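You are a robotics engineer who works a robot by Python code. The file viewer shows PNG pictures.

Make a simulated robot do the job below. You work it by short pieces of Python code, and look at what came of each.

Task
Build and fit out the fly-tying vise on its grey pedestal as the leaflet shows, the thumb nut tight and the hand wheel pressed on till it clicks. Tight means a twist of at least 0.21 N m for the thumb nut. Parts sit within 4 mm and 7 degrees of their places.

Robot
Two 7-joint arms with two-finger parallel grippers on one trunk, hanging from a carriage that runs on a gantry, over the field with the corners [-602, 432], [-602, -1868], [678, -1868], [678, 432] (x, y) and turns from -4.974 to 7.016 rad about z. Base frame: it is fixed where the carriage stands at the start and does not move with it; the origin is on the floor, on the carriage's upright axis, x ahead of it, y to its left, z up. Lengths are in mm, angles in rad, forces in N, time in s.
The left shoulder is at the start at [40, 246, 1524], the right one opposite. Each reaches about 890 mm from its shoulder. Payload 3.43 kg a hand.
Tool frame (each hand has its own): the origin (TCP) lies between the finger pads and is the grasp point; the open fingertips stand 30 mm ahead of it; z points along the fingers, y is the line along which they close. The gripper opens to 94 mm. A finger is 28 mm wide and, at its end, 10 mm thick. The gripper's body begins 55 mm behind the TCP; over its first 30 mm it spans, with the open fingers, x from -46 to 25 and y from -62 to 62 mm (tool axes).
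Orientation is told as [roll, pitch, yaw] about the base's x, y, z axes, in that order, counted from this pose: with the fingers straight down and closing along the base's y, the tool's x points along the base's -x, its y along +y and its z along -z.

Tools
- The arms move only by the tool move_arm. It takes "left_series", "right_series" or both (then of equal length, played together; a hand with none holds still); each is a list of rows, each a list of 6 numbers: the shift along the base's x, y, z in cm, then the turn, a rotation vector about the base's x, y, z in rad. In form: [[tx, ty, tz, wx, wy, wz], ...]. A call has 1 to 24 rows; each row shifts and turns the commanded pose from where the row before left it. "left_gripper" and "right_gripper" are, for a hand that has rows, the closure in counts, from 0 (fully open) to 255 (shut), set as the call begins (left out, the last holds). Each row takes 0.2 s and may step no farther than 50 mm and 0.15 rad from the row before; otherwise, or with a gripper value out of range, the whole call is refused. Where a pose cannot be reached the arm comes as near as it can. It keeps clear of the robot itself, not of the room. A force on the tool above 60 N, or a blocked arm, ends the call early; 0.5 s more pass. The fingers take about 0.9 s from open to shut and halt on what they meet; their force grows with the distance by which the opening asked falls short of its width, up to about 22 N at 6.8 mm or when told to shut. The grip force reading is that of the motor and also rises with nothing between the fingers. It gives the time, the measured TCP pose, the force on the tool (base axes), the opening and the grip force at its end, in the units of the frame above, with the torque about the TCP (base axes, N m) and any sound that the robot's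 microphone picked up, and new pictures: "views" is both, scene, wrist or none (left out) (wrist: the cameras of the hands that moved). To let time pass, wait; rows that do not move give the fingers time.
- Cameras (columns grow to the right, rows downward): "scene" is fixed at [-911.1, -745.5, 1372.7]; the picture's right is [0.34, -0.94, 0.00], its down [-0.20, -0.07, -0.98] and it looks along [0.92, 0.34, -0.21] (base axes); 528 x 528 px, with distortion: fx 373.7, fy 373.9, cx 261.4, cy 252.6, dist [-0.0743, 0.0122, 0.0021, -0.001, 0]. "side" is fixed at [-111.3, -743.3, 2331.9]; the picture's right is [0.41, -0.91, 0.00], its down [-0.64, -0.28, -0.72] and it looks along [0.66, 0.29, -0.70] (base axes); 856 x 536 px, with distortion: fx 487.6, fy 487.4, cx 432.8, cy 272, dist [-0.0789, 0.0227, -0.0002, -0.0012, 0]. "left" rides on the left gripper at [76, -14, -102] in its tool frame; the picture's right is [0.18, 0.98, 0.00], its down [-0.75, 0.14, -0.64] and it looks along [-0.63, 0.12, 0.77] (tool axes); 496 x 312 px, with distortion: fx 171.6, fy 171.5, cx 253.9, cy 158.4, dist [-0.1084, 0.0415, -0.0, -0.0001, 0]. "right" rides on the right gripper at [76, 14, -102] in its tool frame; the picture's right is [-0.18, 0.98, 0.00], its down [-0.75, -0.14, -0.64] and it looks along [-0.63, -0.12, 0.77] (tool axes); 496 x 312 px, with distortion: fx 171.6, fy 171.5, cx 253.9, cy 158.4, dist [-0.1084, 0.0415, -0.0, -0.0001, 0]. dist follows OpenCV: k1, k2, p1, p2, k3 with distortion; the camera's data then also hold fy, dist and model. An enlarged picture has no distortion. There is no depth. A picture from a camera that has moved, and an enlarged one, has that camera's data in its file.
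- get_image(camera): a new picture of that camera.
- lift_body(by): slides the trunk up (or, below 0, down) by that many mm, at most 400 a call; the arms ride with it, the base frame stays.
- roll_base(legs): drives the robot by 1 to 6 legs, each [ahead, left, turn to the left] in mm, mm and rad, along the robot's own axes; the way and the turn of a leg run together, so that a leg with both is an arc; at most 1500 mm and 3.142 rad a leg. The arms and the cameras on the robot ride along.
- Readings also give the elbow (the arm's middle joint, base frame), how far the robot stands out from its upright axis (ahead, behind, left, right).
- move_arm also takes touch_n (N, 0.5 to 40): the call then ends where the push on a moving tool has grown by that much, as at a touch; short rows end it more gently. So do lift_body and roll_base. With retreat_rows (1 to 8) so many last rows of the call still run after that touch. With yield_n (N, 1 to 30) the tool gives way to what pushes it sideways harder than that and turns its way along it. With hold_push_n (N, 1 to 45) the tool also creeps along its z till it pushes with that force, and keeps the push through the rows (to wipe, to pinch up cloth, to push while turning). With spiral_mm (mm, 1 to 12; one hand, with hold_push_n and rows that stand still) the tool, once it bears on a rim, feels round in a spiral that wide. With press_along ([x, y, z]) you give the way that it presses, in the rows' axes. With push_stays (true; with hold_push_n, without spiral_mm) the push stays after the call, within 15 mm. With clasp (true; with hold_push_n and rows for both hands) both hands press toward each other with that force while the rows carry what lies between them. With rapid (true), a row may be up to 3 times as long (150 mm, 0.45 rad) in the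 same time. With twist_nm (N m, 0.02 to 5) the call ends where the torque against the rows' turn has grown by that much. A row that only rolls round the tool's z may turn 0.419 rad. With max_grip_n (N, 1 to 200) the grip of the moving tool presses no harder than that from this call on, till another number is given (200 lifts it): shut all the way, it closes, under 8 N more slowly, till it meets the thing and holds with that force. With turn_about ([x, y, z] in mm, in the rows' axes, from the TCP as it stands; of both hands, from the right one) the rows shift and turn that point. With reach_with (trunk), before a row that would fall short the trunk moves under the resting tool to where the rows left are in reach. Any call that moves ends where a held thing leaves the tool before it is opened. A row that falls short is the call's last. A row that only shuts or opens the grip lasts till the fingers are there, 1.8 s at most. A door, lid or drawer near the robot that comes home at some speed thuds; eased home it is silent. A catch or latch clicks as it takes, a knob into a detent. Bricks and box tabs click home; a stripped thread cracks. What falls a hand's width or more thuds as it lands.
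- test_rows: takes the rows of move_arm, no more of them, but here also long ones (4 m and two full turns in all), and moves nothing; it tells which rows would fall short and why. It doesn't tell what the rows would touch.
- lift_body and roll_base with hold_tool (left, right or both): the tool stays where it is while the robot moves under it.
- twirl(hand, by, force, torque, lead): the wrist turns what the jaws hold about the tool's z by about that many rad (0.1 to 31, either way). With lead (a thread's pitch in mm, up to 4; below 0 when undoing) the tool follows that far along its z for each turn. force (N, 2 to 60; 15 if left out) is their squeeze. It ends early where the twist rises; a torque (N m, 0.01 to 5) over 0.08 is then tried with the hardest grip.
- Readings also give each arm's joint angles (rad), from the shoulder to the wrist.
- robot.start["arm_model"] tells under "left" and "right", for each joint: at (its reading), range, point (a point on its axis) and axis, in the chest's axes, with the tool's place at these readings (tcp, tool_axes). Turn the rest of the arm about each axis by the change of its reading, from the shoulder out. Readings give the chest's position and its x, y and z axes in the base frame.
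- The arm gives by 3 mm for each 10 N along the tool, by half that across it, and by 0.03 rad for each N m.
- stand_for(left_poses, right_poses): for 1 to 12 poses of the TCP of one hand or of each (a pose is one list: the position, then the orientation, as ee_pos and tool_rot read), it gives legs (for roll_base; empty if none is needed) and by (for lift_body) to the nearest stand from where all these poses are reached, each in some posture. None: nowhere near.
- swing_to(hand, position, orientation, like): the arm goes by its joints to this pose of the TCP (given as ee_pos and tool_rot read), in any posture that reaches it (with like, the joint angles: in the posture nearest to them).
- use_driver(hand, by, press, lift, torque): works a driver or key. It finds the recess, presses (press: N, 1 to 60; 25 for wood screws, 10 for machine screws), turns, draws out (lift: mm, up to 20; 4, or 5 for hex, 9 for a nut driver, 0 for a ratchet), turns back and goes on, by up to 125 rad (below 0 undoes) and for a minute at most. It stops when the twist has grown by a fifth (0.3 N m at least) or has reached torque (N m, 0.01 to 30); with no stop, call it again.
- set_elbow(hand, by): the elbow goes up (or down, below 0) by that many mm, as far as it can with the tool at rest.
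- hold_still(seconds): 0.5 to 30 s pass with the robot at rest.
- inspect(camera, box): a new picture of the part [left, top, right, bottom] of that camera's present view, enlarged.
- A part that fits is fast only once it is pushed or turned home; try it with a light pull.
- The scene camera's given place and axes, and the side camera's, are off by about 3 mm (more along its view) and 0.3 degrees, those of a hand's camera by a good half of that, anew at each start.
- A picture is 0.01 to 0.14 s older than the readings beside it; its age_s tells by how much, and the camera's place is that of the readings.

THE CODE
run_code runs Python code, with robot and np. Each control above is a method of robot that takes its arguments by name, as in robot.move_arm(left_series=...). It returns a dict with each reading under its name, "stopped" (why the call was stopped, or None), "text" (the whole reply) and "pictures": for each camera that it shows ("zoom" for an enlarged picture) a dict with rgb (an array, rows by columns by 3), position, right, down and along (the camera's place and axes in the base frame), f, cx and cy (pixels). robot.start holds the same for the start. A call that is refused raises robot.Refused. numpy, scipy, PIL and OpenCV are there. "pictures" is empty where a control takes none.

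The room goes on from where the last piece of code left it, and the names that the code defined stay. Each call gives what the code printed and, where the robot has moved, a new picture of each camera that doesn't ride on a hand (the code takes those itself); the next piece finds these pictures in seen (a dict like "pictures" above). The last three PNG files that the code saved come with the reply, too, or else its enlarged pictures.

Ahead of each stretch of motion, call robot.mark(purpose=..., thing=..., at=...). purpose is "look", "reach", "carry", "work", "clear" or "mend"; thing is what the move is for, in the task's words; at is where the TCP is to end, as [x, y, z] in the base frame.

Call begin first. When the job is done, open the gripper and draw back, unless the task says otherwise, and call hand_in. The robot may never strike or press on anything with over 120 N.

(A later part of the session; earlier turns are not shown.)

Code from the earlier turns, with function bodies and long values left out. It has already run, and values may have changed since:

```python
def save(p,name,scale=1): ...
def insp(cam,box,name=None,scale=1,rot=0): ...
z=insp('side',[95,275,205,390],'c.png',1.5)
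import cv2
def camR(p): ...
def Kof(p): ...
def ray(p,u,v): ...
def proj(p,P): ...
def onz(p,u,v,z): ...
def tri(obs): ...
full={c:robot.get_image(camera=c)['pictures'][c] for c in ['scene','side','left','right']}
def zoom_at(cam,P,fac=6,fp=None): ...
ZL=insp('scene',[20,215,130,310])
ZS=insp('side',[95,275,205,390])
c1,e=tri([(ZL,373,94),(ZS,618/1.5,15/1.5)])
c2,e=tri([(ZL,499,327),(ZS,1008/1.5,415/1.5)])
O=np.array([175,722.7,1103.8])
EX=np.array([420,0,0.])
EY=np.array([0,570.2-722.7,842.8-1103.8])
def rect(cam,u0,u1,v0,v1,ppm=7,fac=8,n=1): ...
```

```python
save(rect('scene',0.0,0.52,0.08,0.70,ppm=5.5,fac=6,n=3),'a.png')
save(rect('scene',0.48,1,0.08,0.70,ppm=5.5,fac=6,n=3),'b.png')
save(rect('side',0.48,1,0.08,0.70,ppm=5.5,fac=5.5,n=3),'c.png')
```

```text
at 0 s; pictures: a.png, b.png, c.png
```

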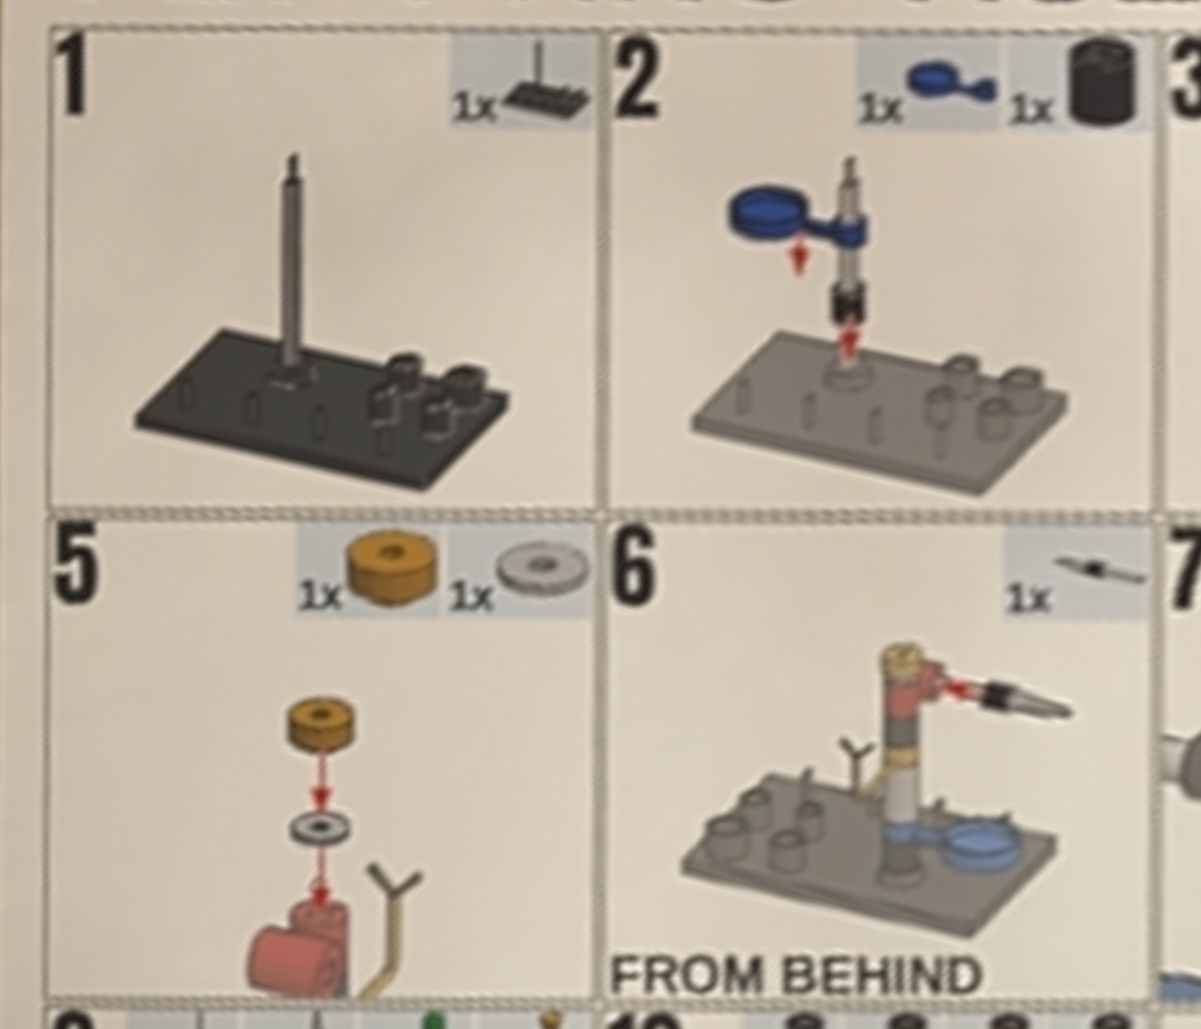

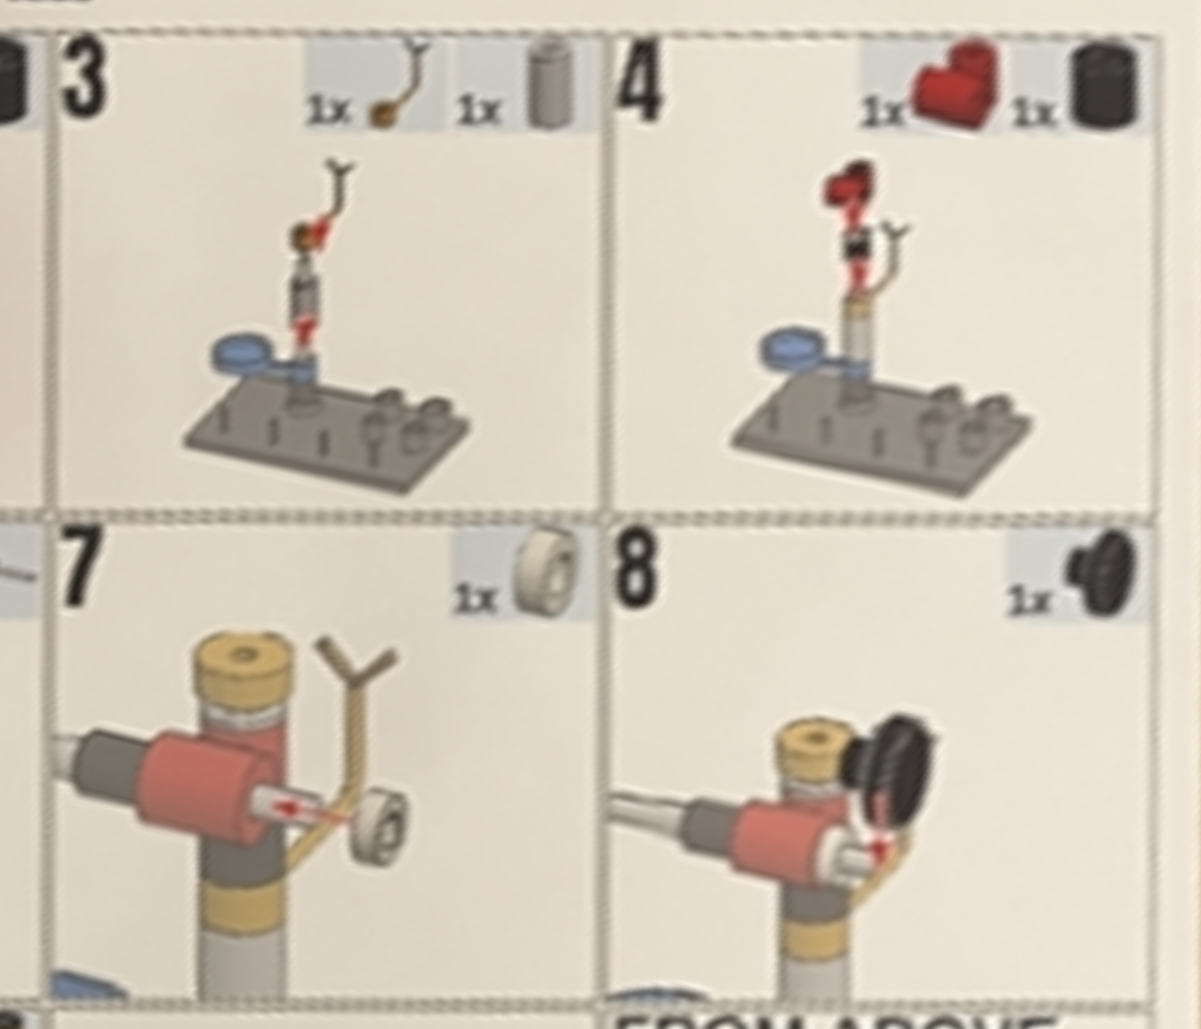

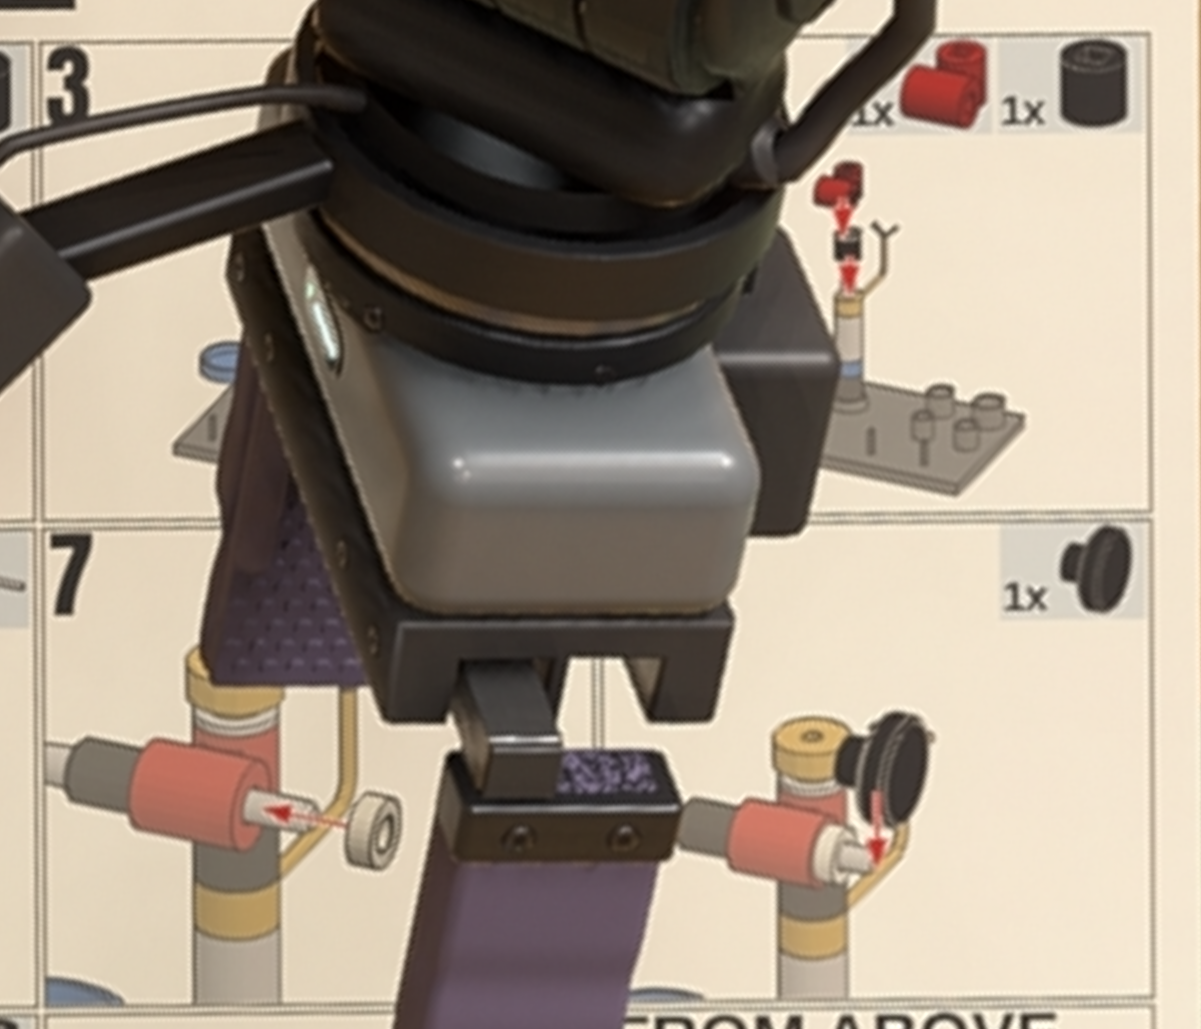

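```python
SA=insp('side',[160,310,300,440]); SB=insp('side',[225,222,365,342]); CA=insp('scene',[100,230,188,318]); CB=insp('scene',[150,220,238,308])
save(CB,'a.png',2)
for nm,a,b in [('sleeve',(548,138),(445,472)),('ring',(626,236),(541,590)),('head',(547,360),(455,612)),('spacer1',(643,437),(609,655)),('cradle',(350,500),(159,712)),('nut',(674,613),(677,763)),('washer',(531,671),(451,826)),('peg',(571,481),(500,686))]:
    print(nm,tri([(SA,a[0]/1.5,a[1]/1.5),(CA,b[0]/2,b[1]/2)]))
for nm,a,b in [('stud',(298,499),(789,104)),('white',(313,312),(672,323)),('jaw',(527,245),(989,143)),('purple',(565,449),(1015,373)),('pedNW',(235,791),(617,552))]:
    print(nm,tri([(SB,a[0]/1.5,a[1]/1.5),(CA,b[0]/2,b[1]/2)]))
```

```text
sleeve (array([608.15, 497.08, 883.89]), [1.2637423802326688, 1.2637423802328596])
ring (array([587.18, 433.11, 842.14]), [0.37578184869146475, 0.37578184869172315])
head (array([484.92, 395.4 , 864.77]), [0.2687700612215837, 0.26877006122151104])
spacer1 (array([467.44, 308.63, 860.93]), [0.3387490051263578, 0.3387490051264988])
cradle (array([367.67, 441.28, 852.83]), [0.10107399682220256, 0.10107399682220397])
nut (array([387.08, 220.1 , 851.85]), [0.3929720232222197, 0.3929720232223693])
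washer (array([330.32, 277.61, 838.95]), [0.05433130781068327, 0.05433130781072857])
peg (array([428.08, 329.66, 857.39]), [0.22456247284592026, 0.22456247284581504])
stud (array([ 710.22,  380.07, 1037.3 ]), [1.0891311773074603, 1.0891311773075816])
white (array([957.74, 631.53, 865.44]), [1.5173301690081658, 1.5173301690081342])
jaw (array([986.74, 453.71, 967.16]), [1.5370939212218007, 1.537093921222022])
purple (array([922.25, 403.92, 865.28]), [1.3529521790030536, 1.3529521790028913])
pedNW (array([631.36, 425.94, 847.95]), [0.17233622101335316, 0.1723362210133223])
at 0 s; pictures: a.png
```

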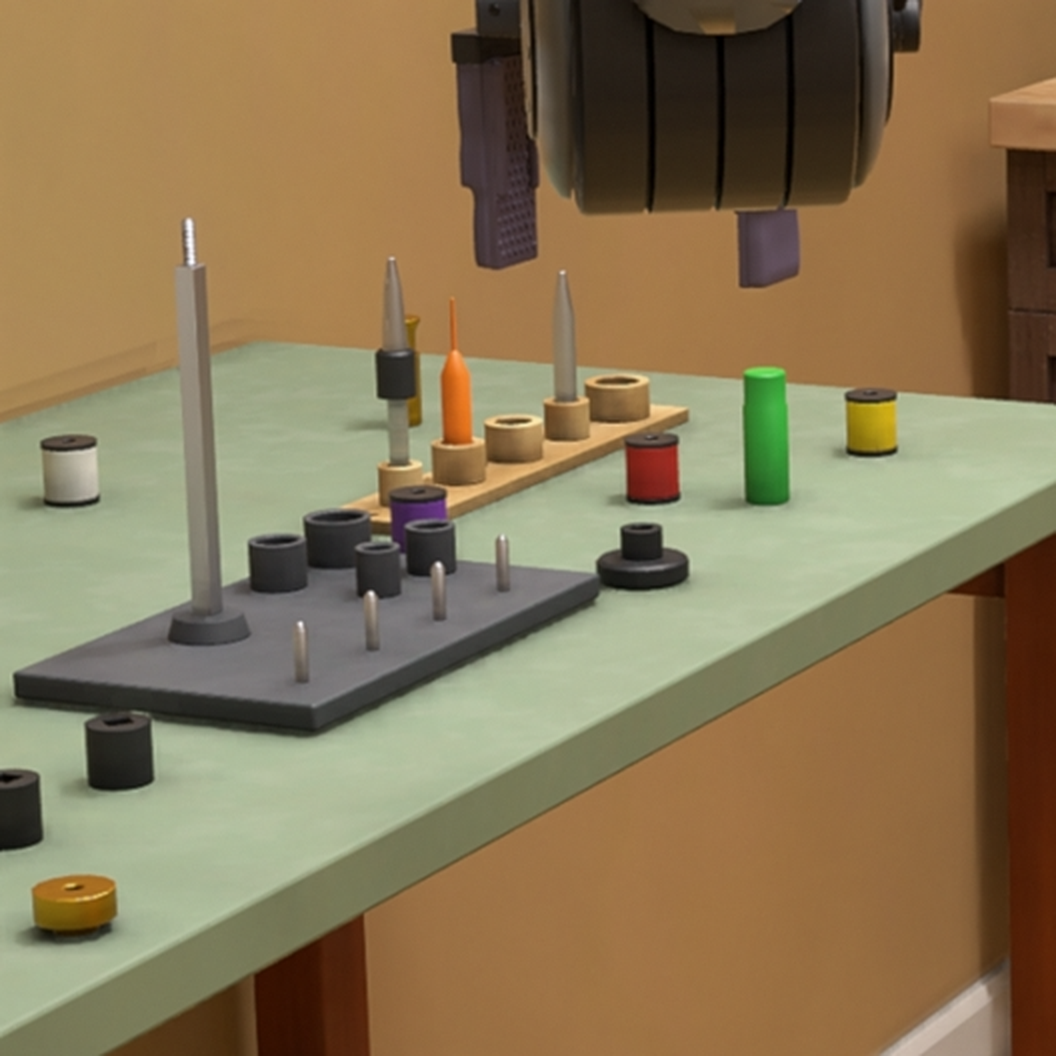

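```python
from PIL import ImageDraw
def view(cam,P,half=30,out=400,fac=6,n=1,z=None):
    """virtual pinhole view centred on P, +-half mm wide, upright"""
    acc=0
    for i in range(n):
        zz=z if z is not None else zoom_at(cam,P,fac)
        o=np.array(zz['position'],float); a=np.array(P,float)-o; D=np.linalg.norm(a); a/=D
        r=np.cross(camR(zz)[1],a); r/=np.linalg.norm(r); dn=np.cross(a,r)
        f=out/2/half*D
        v={'position':o,'right':r,'down':dn,'along':a,'f':f,'cx':out/2-.5,'cy':out/2-.5}
        uu,vv=np.meshgrid(np.arange(out),np.arange(out))
        Q=o+D*(a+((uu-v['cx'])/f)[...,None]*r+((vv-v['cy'])/f)[...,None]*dn)
        q=proj(zz,Q.reshape(-1,3)).reshape(out,out,2).astype(np.float32)
        acc=acc+cv2.remap(zz['rgb'],q[...,0],q[...,1],cv2.INTER_CUBIC).astype(float)
    v['rgb']=(acc/n).astype(np.uint8); return v
def mont(vs,name,cols=3,gamma=1):
    ims=[v['rgb'] if isinstance(v,dict) else v for v in vs]
    h=max(i.shape[0] for i in ims); w=max(i.shape[1] for i in ims); rows=(len(ims)+cols-1)//cols
    M=np.zeros((rows*h,cols*w,3),np.uint8)
    for k,i in enumerate(ims): M[k//cols*h:k//cols*h+i.shape[0],k%cols*w:k%cols*w+i.shape[1]]=i
    if gamma!=1: M=(255*(M/255.)**gamma).astype(np.uint8)
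    save(M,name)
V={}
pts={'nut':[387,220,845],'washer':[330,278,839],'head':[490,382,852],'wheel':[915,285,848],'ring':[587,433,840],'sp1':[467,309,850]}
print(tri([(SB,730/1.5,520/1.5),(CB,642/2,528/2)]))
pts['wheel']=list(tri([(SB,730/1.5,520/1.5),(CB,642/2,528/2)])[0]-[0,0,10])
for k in pts:
    for c in ['scene','side','left']: V[k,c]=view(c,pts[k],half=35,n=2)
mont([V[k,c] for k in ['nut','washer','head'] for c in ['scene','side','left']],'a.png',gamma=.8)
mont([V[k,c] for k in ['wheel','ring','sp1'] for c in ['scene','side','left']],'b.png',gamma=.7)
```

```text
(array([918.51, 278.53, 858.27]), [1.4800273880745196, 1.4800273880744705])
at 0 s; pictures: a.png, b.png
```

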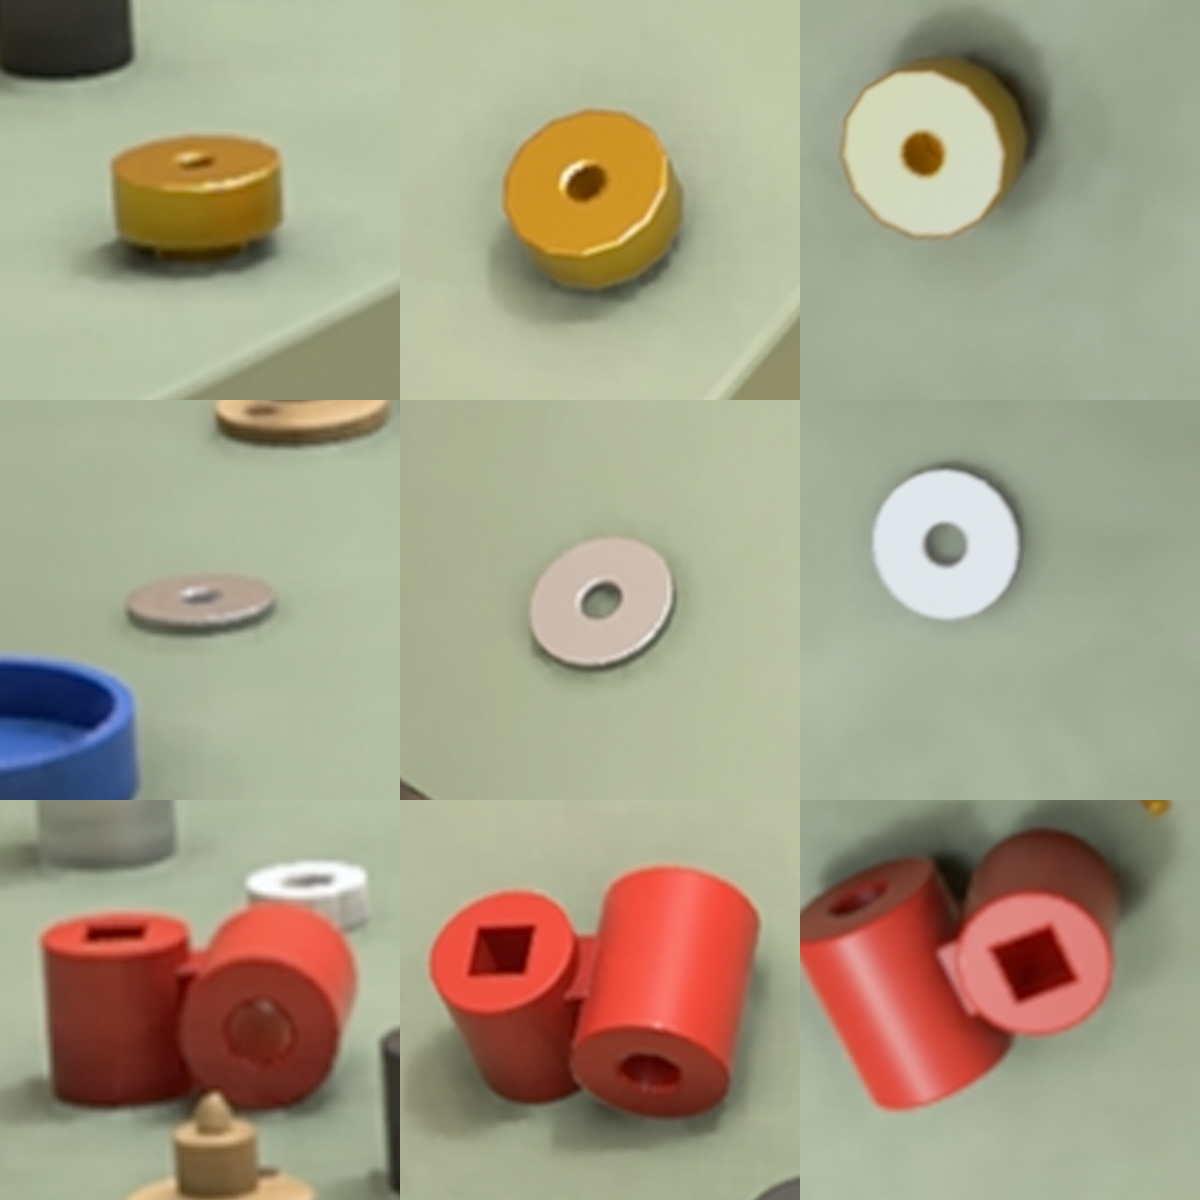

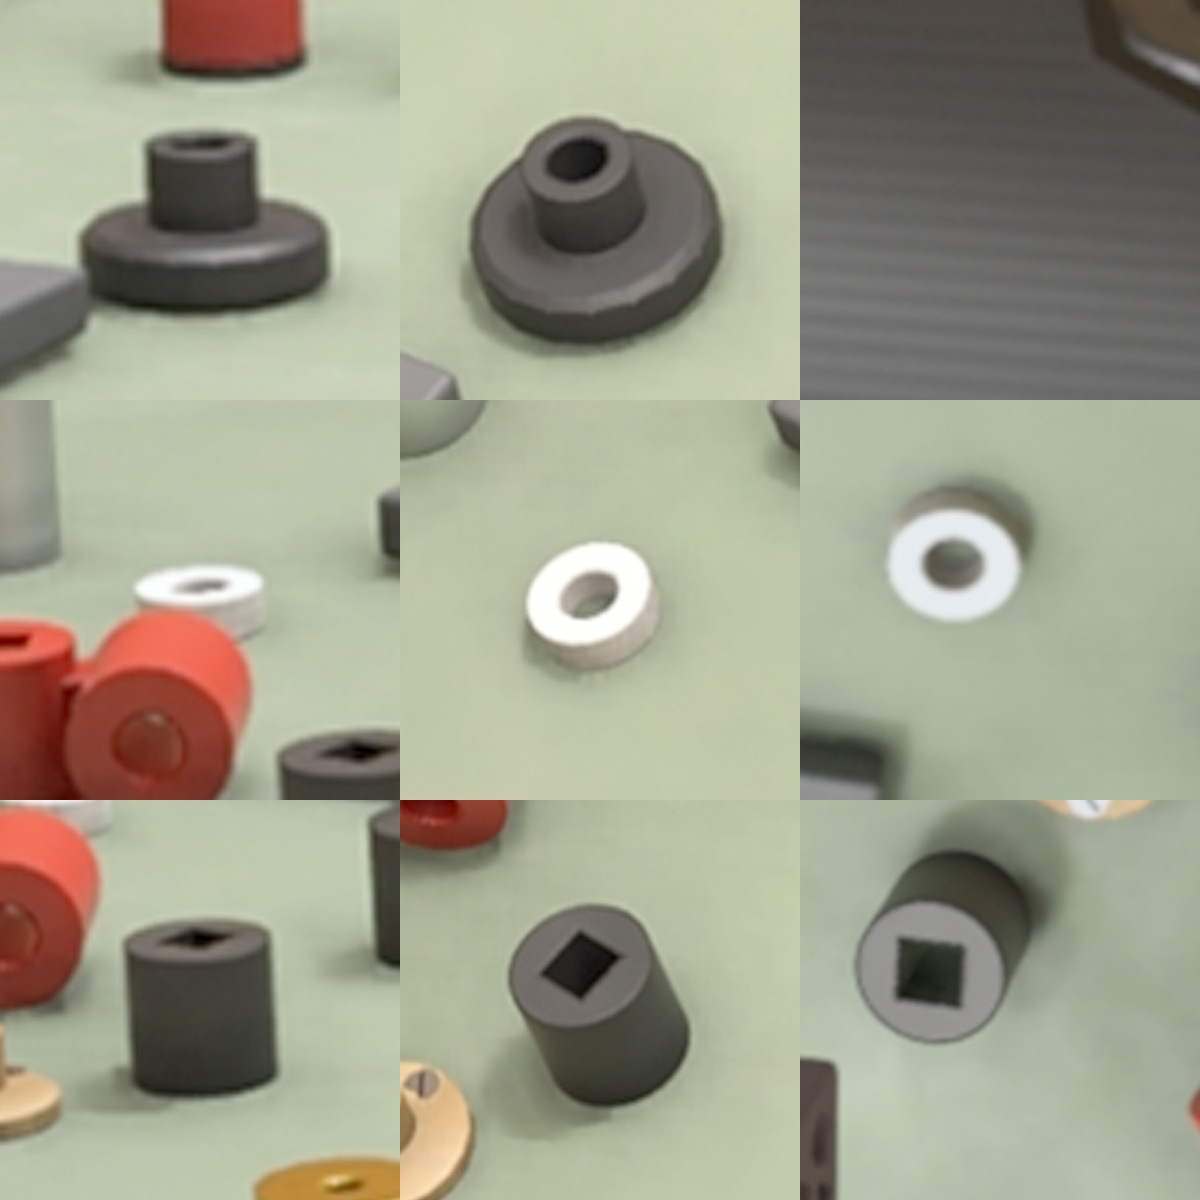

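```python
from scipy.ndimage import map_coordinates, gaussian_filter
def top(z,P,half=20,out=300,ex=(1,0,0),ey=(0,-1,0)):
    P=np.array(P,float); s=(np.arange(out)-(out-1)/2)*2*half/out
    uu,vv=np.meshgrid(s,s); Q=P+uu[...,None]*np.array(ex,float)+vv[...,None]*np.array(ey,float)
    q=proj(z,Q.reshape(-1,3)).reshape(out,out,2).astype(np.float32)
    return cv2.remap(z['rgb'],q[...,0],q[...,1],cv2.INTER_CUBIC)
def avgzoom(cam,P,fac=6,n=3):
    zs=[zoom_at(cam,P,fac,fp=(None if cam in('scene','side') else CUR[cam])) for i in range(n)]
    z=dict(zs[0]); z['rgb']=np.mean([a['rgb'] for a in zs],0).round().astype(np.uint8); z['cam']=cam; return z
CUR={c:full[c] for c in ['left','right']}
P0={'washer':[330.3,277.6,839],'nut':[387,220,852],'head':[484.9,395.4,865],'sp1':[467.4,308.6,861],'cradle':[367.7,441.3,853],'ring':[587.2,433.1,843],'sleeve':[608,497,885],'peg':[428,329.7,840]}
P0['sp2']=list(onz(CA,721/2,598/2,861)); P0['tray']=list(onz(CA,128/2,930/2,853)); P0['dish']=list(onz(CA,324/2,890/2,853))
print(P0)
Z0={}
def visible(p,P):
    Q=camR(p)@(np.array(P)-p['position'])
    if Q[2]<=0: return False
    if np.hypot(Q[0],Q[1])/Q[2]>2.2: return False
    u,v=proj(p,P)[0]; H,W=p['rgb'].shape[:2]; return 0<u<W and 0<v<H
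ims=[]
for k in P0:
    for c in ['scene','side','left','right']:
        if visible(full[c],P0[k]):
            Z0[k,c]=avgzoom(c,P0[k]); im=top(Z0[k,c],P0[k],30,240)
        else: im=np.zeros((240,240,3),np.uint8)
        ims.append(im)
mont(ims[:20],'a.png',4,.8); mont(ims[20:40],'b.png',4,.8)
```

```text
{'washer': [330.3, 277.6, 839], 'nut': [387, 220, 852], 'head': [484.9, 395.4, 865], 'sp1': [467.4, 308.6, 861], 'cradle': [367.7, 441.3, 853], 'ring': [587.2, 433.1, 843], 'sleeve': [608, 497, 885], 'peg': [428, 329.7, 840], 'sp2': [np.float64(549.3904564517728), np.float64(313.5674355537112), np.float64(861.0)], 'tray': [np.float64(175.52189470920428), np.float64(284.08574439828135), np.float64(853.0)], 'dish': [np.float64(228.94042016198694), np.float64(248.79448459227717), np.float64(853.0)]}
at 0 s; pictures: a.png, b.png
```

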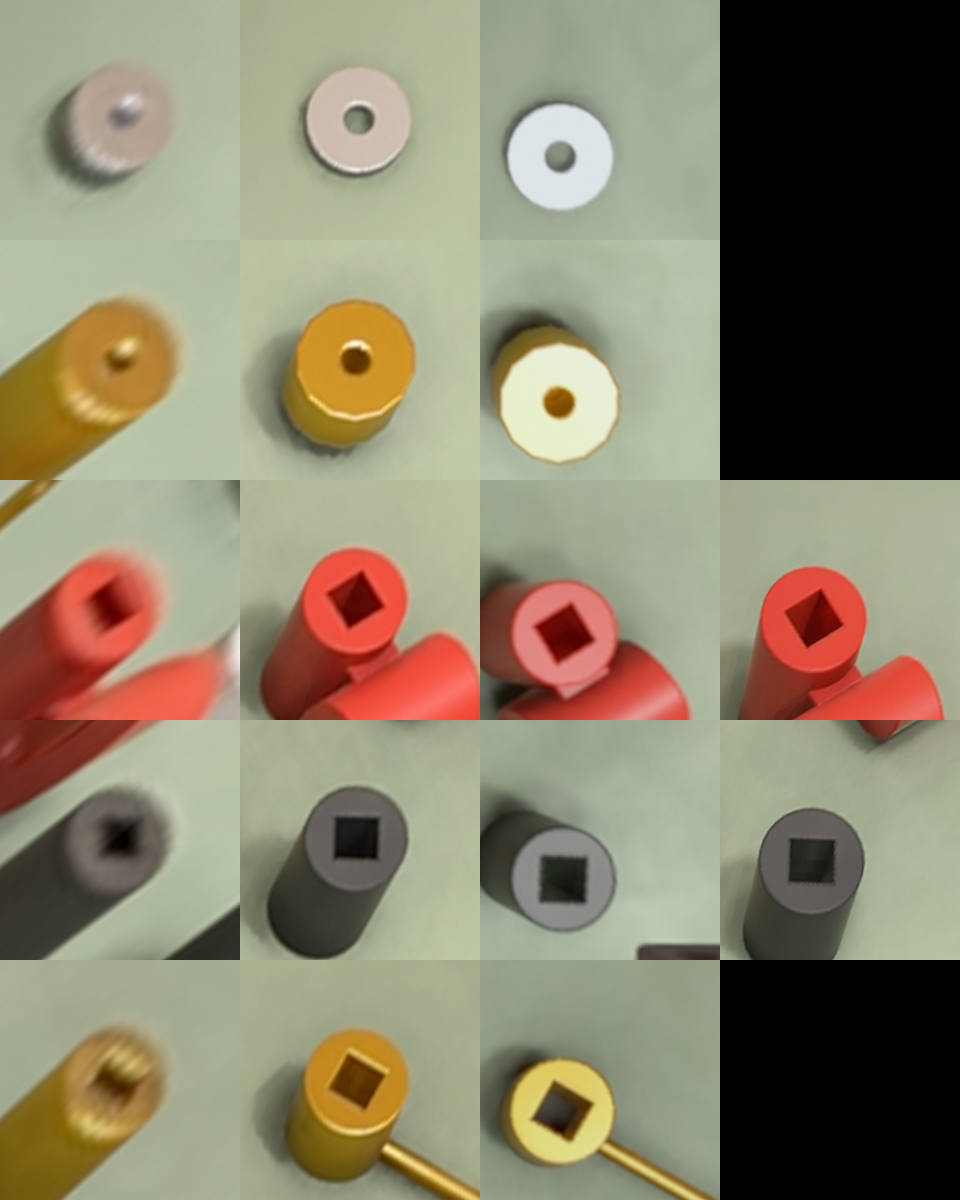

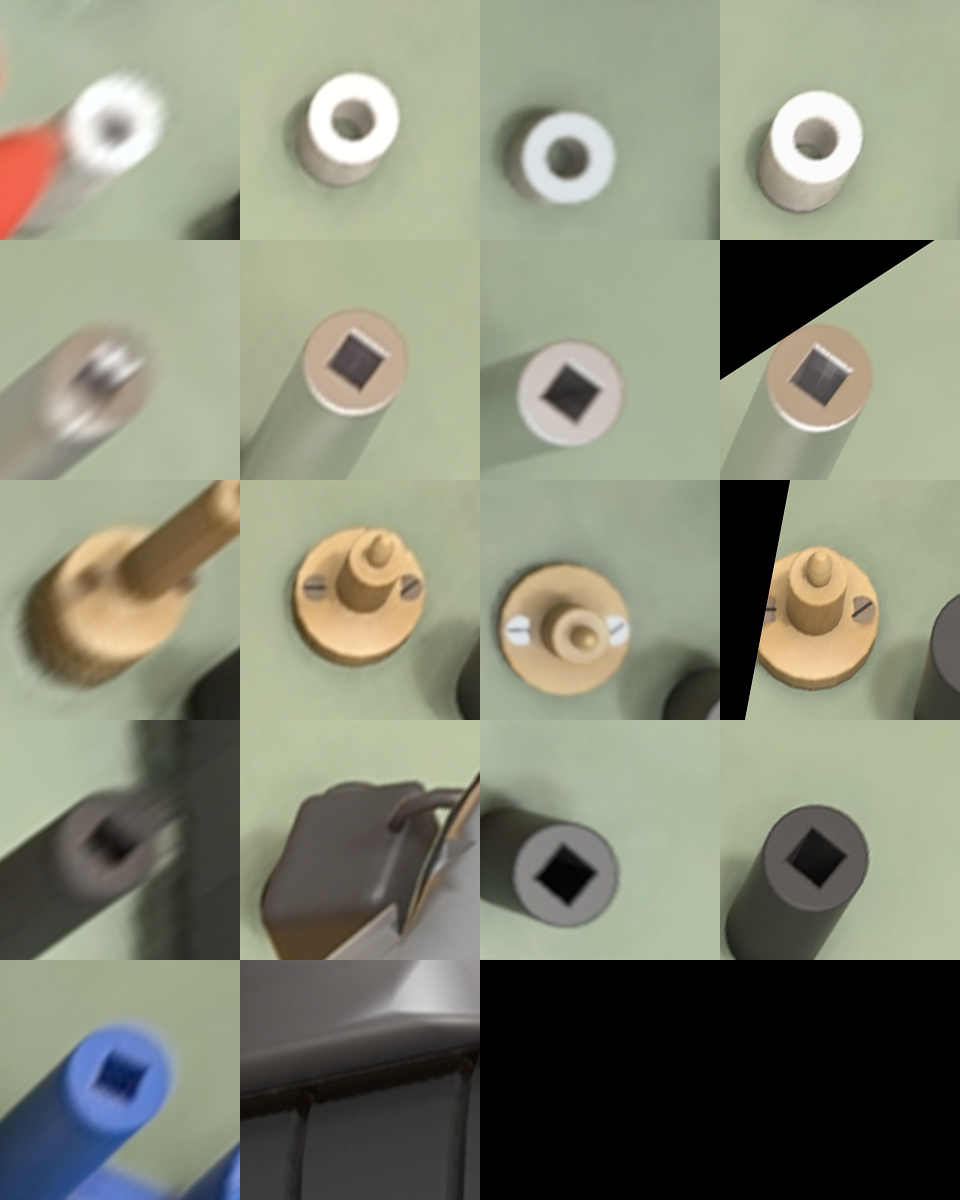

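```python
from scipy.optimize import minimize
def circ(c,r,n=72,ax=None,a0=0,a1=2*np.pi):
    t=np.linspace(a0,a1,n,endpoint=False)
    e1,e2=(np.array([1.,0,0]),np.array([0,1.,0])) if ax is None else ax
    P=np.array(c,float)+r*(np.cos(t)[:,None]*e1+np.sin(t)[:,None]*e2); T=-np.sin(t)[:,None]*e1+np.cos(t)[:,None]*e2
    return P,T
def seg(a,b,n=10,m=.12):
    a=np.array(a,float);b=np.array(b,float); t=np.linspace(m,1-m,n)[:,None]
    return a+(b-a)*t,np.tile((b-a)/np.linalg.norm(b-a),(n,1))
def cat(*L): return np.vstack([l[0] for l in L]),np.vstack([l[1] for l in L])
def sq(c,s,yaw,n=10,ax=None):
    e1,e2=(np.array([1.,0,0]),np.array([0,1.,0])) if ax is None else ax
    C=[np.array(c,float)+s/2**.5*(np.cos(yaw+np.pi/4+k*np.pi/2)*e1+np.sin(yaw+np.pi/4+k*np.pi/2)*e2) for k in range(4)]
    return cat(*[seg(C[k],C[(k+1)%4],n) for k in range(4)])
def prep(z,s):
    key='_g%g'%s
    if key not in z: z[key]=[gaussian_filter(np.sqrt(z['rgb'][...,c].astype(float)/255),s) for c in range(3)]
    return z[key]
def edge(z,PT,s):
    P,T=PT; q=proj(z,P); t=proj(z,P+.1*T)-q; t/=np.linalg.norm(t,axis=1)[:,None]+1e-12; n=np.stack([-t[:,1],t[:,0]],1)
    d=max(s*.8,.7); a=q+d*n; b=q-d*n; G=prep(z,s)
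    e=np.sqrt(sum((map_coordinates(g,[a[:,1],a[:,0]],order=1,mode='nearest')-map_coordinates(g,[b[:,1],b[:,0]],order=1,mode='nearest'))**2 for g in G))
    return np.sqrt(e+.004)
def fit(zs,model,p0,steps,sig=(3,1.5,1)):
    if isinstance(zs,dict): zs=[zs]
    p=np.array(p0,float); steps=np.array(steps,float)
    for s in sig:
        f=lambda x:-sum(edge(z,model(p+x*steps,z) if model.__code__.co_argcount>1 else model(p+x*steps),s).mean() for z in zs)
        n=len(p); r=minimize(f,np.zeros(n),method='Nelder-Mead',options=dict(initial_simplex=np.vstack([np.zeros(n),np.eye(n)*s/3]),xatol=.005,fatol=1e-6,maxiter=1500))
        p=p+r.x*steps
    return p,-r.fun/len(zs)
def over(z,PT,P=None,half=22,out=300,col=(255,0,255)):
    Pts=PT[0] if isinstance(PT,tuple) else PT
    v=view(None,Pts.mean(0) if P is None else P,half,out,z=z); im=v['rgb'].copy()
    for u,w in proj(v,Pts): cv2.circle(im,(int(round(u*8)),int(round(w*8))),6,col,-1,cv2.LINE_AA,3)
    return im
def pk(k,u,v): return np.array(P0[k][:2])+np.array([u-119.5,-(v-119.5)])*.25
init={'washer':{'scene':(123,113),'side':(118,119),'left':(80,156)},'nut':{'scene':(121,115),'side':(115,118),'left':(79,163)},
'head':{'scene':(112,122),'side':(115,119),'left':(84,153),'right':(94,138)},'sp1':{'scene':(120,117),'side':(116,117),'left':(83,159),'right':(92,140)},
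'cradle':{'scene':(116,118),'side':(117,119),'left':(82,151)},'ring':{'scene':(116,120),'side':(114,118),'left':(88,158),'right':(97,137)},
'sleeve':{'scene':(104,134),'side':(116,121),'left':(91,153),'right':(100,136)},'sp2':{'scene':(110,122),'left':(86,155),'right':(96,137)},'tray':{'scene':(121,115)}}
geo={'washer':(13,3.8,None),'nut':(14.7,3.9,None),'head':(13,None,30),'sp1':(13,None,0),'cradle':(13,None,-28),'ring':(11.3,5.3,None),'sleeve':(13,None,-35),'sp2':(13,None,48),'tray':(13,None,-12)}
OBS={}; ims=[]
for k in init:
    for c in ['scene','side','left','right']:
        if c not in init[k]: ims.append(np.zeros((240,240,3),np.uint8)); continue
        R,r,yw=geo[k]; zt=P0[k][2]; xy=pk(k,*init[k][c])
        if yw is None:
            m=lambda p:cat(circ([p[0],p[1],zt],p[2]),circ([p[0],p[1],zt],p[3],36)); p,s=fit(Z0[k,c],m,[*xy,R,r],[1,1,.3,.3],sig=(1.5,1))
        else:
            m=lambda p:cat(circ([p[0],p[1],zt],p[2]),sq([p[0],p[1],zt],p[3],np.radians(p[4]))); p,s=fit(Z0[k,c],m,[*xy,R,11.2,yw],[1,1,.3,.3,5],sig=(1.5,1))
        print(k,c,p,round(s,2)); OBS[k,c]=ray(Z0[k,c],*proj(Z0[k,c],[p[0],p[1],zt])[0])[1]
        ims.append(over(Z0[k,c],m(p),half=18,out=240))
mont(ims[:16],'a.png',4,.8); mont(ims[16:],'b.png',4,.8)
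```

```text
washer scene [330.43 277.86  12.72   2.87] 0.3
washer side [330.02 277.61  12.95   3.73] 0.42
washer left [320.37 268.34  13.1    3.85] 0.46
nut scene [386.02 219.36  14.95   2.64] 0.39
nut side [385.85 219.77  14.94   3.38] 0.47
nut left [376.74 209.41  14.52   3.66] 0.51
head scene [481.56 393.31  12.68   9.54  38.33] 0.47
head side [483.7  395.34  13.08  10.35  31.4 ] 0.49
head left [476.22 387.01  13.23  10.73  31.61] 0.46
head right [478.29 390.67  13.22  10.67  31.84] 0.45
sp1 scene [467.16 308.69  12.88   7.05  37.52] 0.44
sp1 side [466.49 309.07  13.13  10.52  -1.55] 0.46
sp1 left [458.5  298.6   13.17  11.3   -2.14] 0.43
sp1 right [460.35 303.4   13.23  10.99  -1.8 ] 0.42
cradle scene [365.85 440.32  13.22   7.55  20.06] 0.41
cradle side [366.86 440.61  13.06  10.26 -29.87] 0.46
cradle left [358.24 433.44  12.79  11.26 -30.04] 0.49
ring scene [585.74 431.59  11.17   3.91] 0.4
ring side [585.56 433.25  11.21   5.26] 0.49
ring left [579.21 423.6   11.4    5.17] 0.46
ring right [581.25 428.64  11.41   5.39] 0.45
sleeve scene [600.95 490.48  13.37   9.28  22.04] 0.29
sleeve side [606.92 496.47  13.44  10.34 -36.56] 0.35
sleeve left [600.5  488.39  12.81  10.54 -35.29] 0.42
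sleeve right [602.97 492.81  12.49  10.71 -36.25] 0.3
sp2 scene [547.62 312.53  14.04   9.85  39.9 ] 0.38
sp2 left [541.13 304.67  13.26  10.58  50.89] 0.47
sp2 right [543.37 309.1   13.27  10.82  50.55] 0.44
tray scene [175.44 284.56  12.91   9.63 -21.68] 0.43
at 0 s; pictures: a.png, b.png
```

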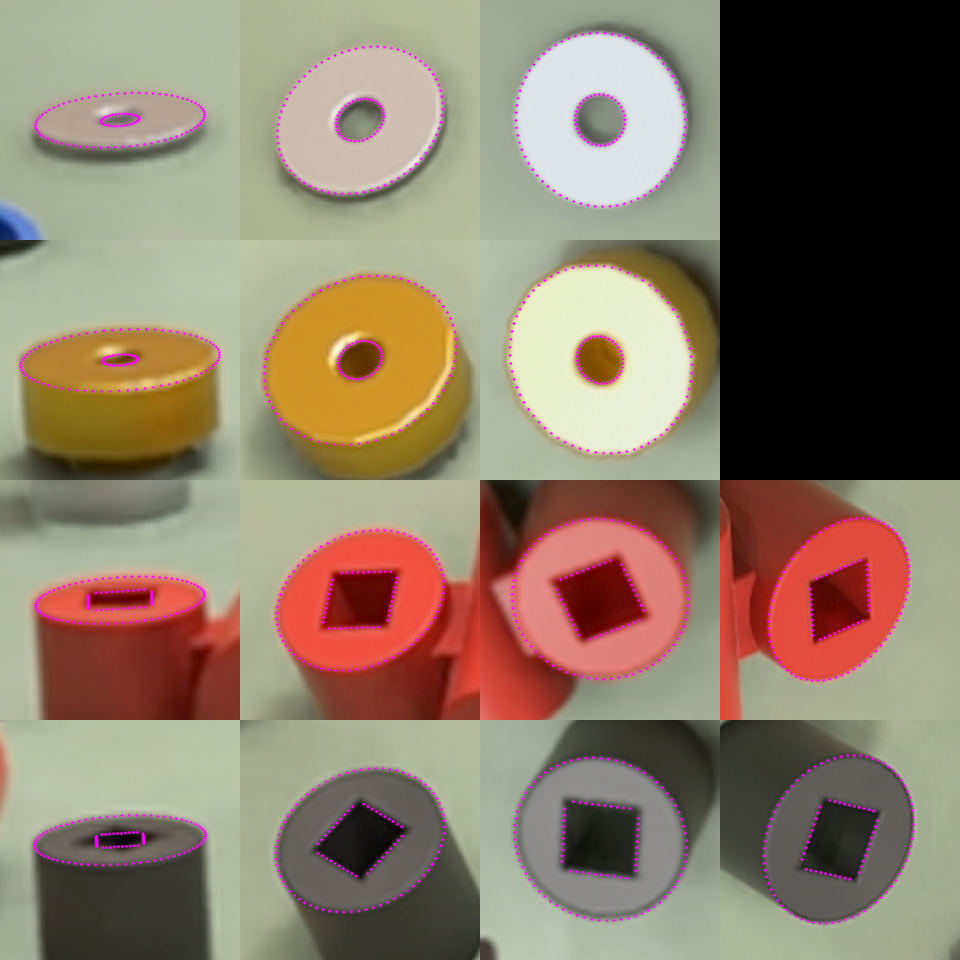

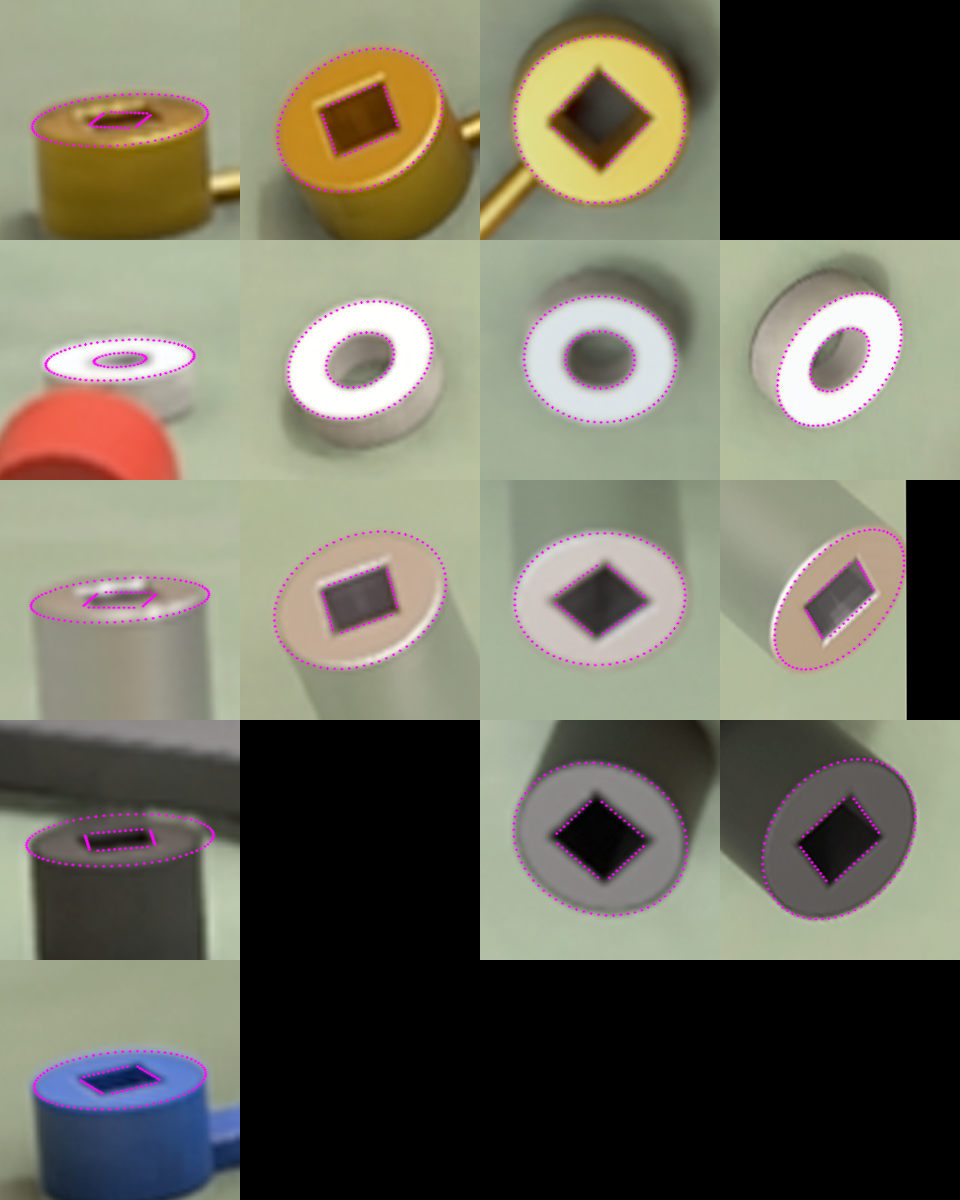

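```python
P0['stud']=[710.2,380.1,1028]; P0['boss']=[710.2,380.1,856]
VV={}
for k,hf in [('stud',20),('boss',40)]:
    for c in ['scene','side','right']:
        Z0[k,c]=avgzoom(c,P0[k]); VV[k,c]=view(None,P0[k],hf,400,z=Z0[k,c])
mont([VV[k,c] for k in ['stud','boss'] for c in ['scene','side','right']],'a.png',3,.8)
RZ=insp('right',[335,95,480,240],'b.png',2.5)
```

```text
at 0 s; pictures: a.png, b.png
```

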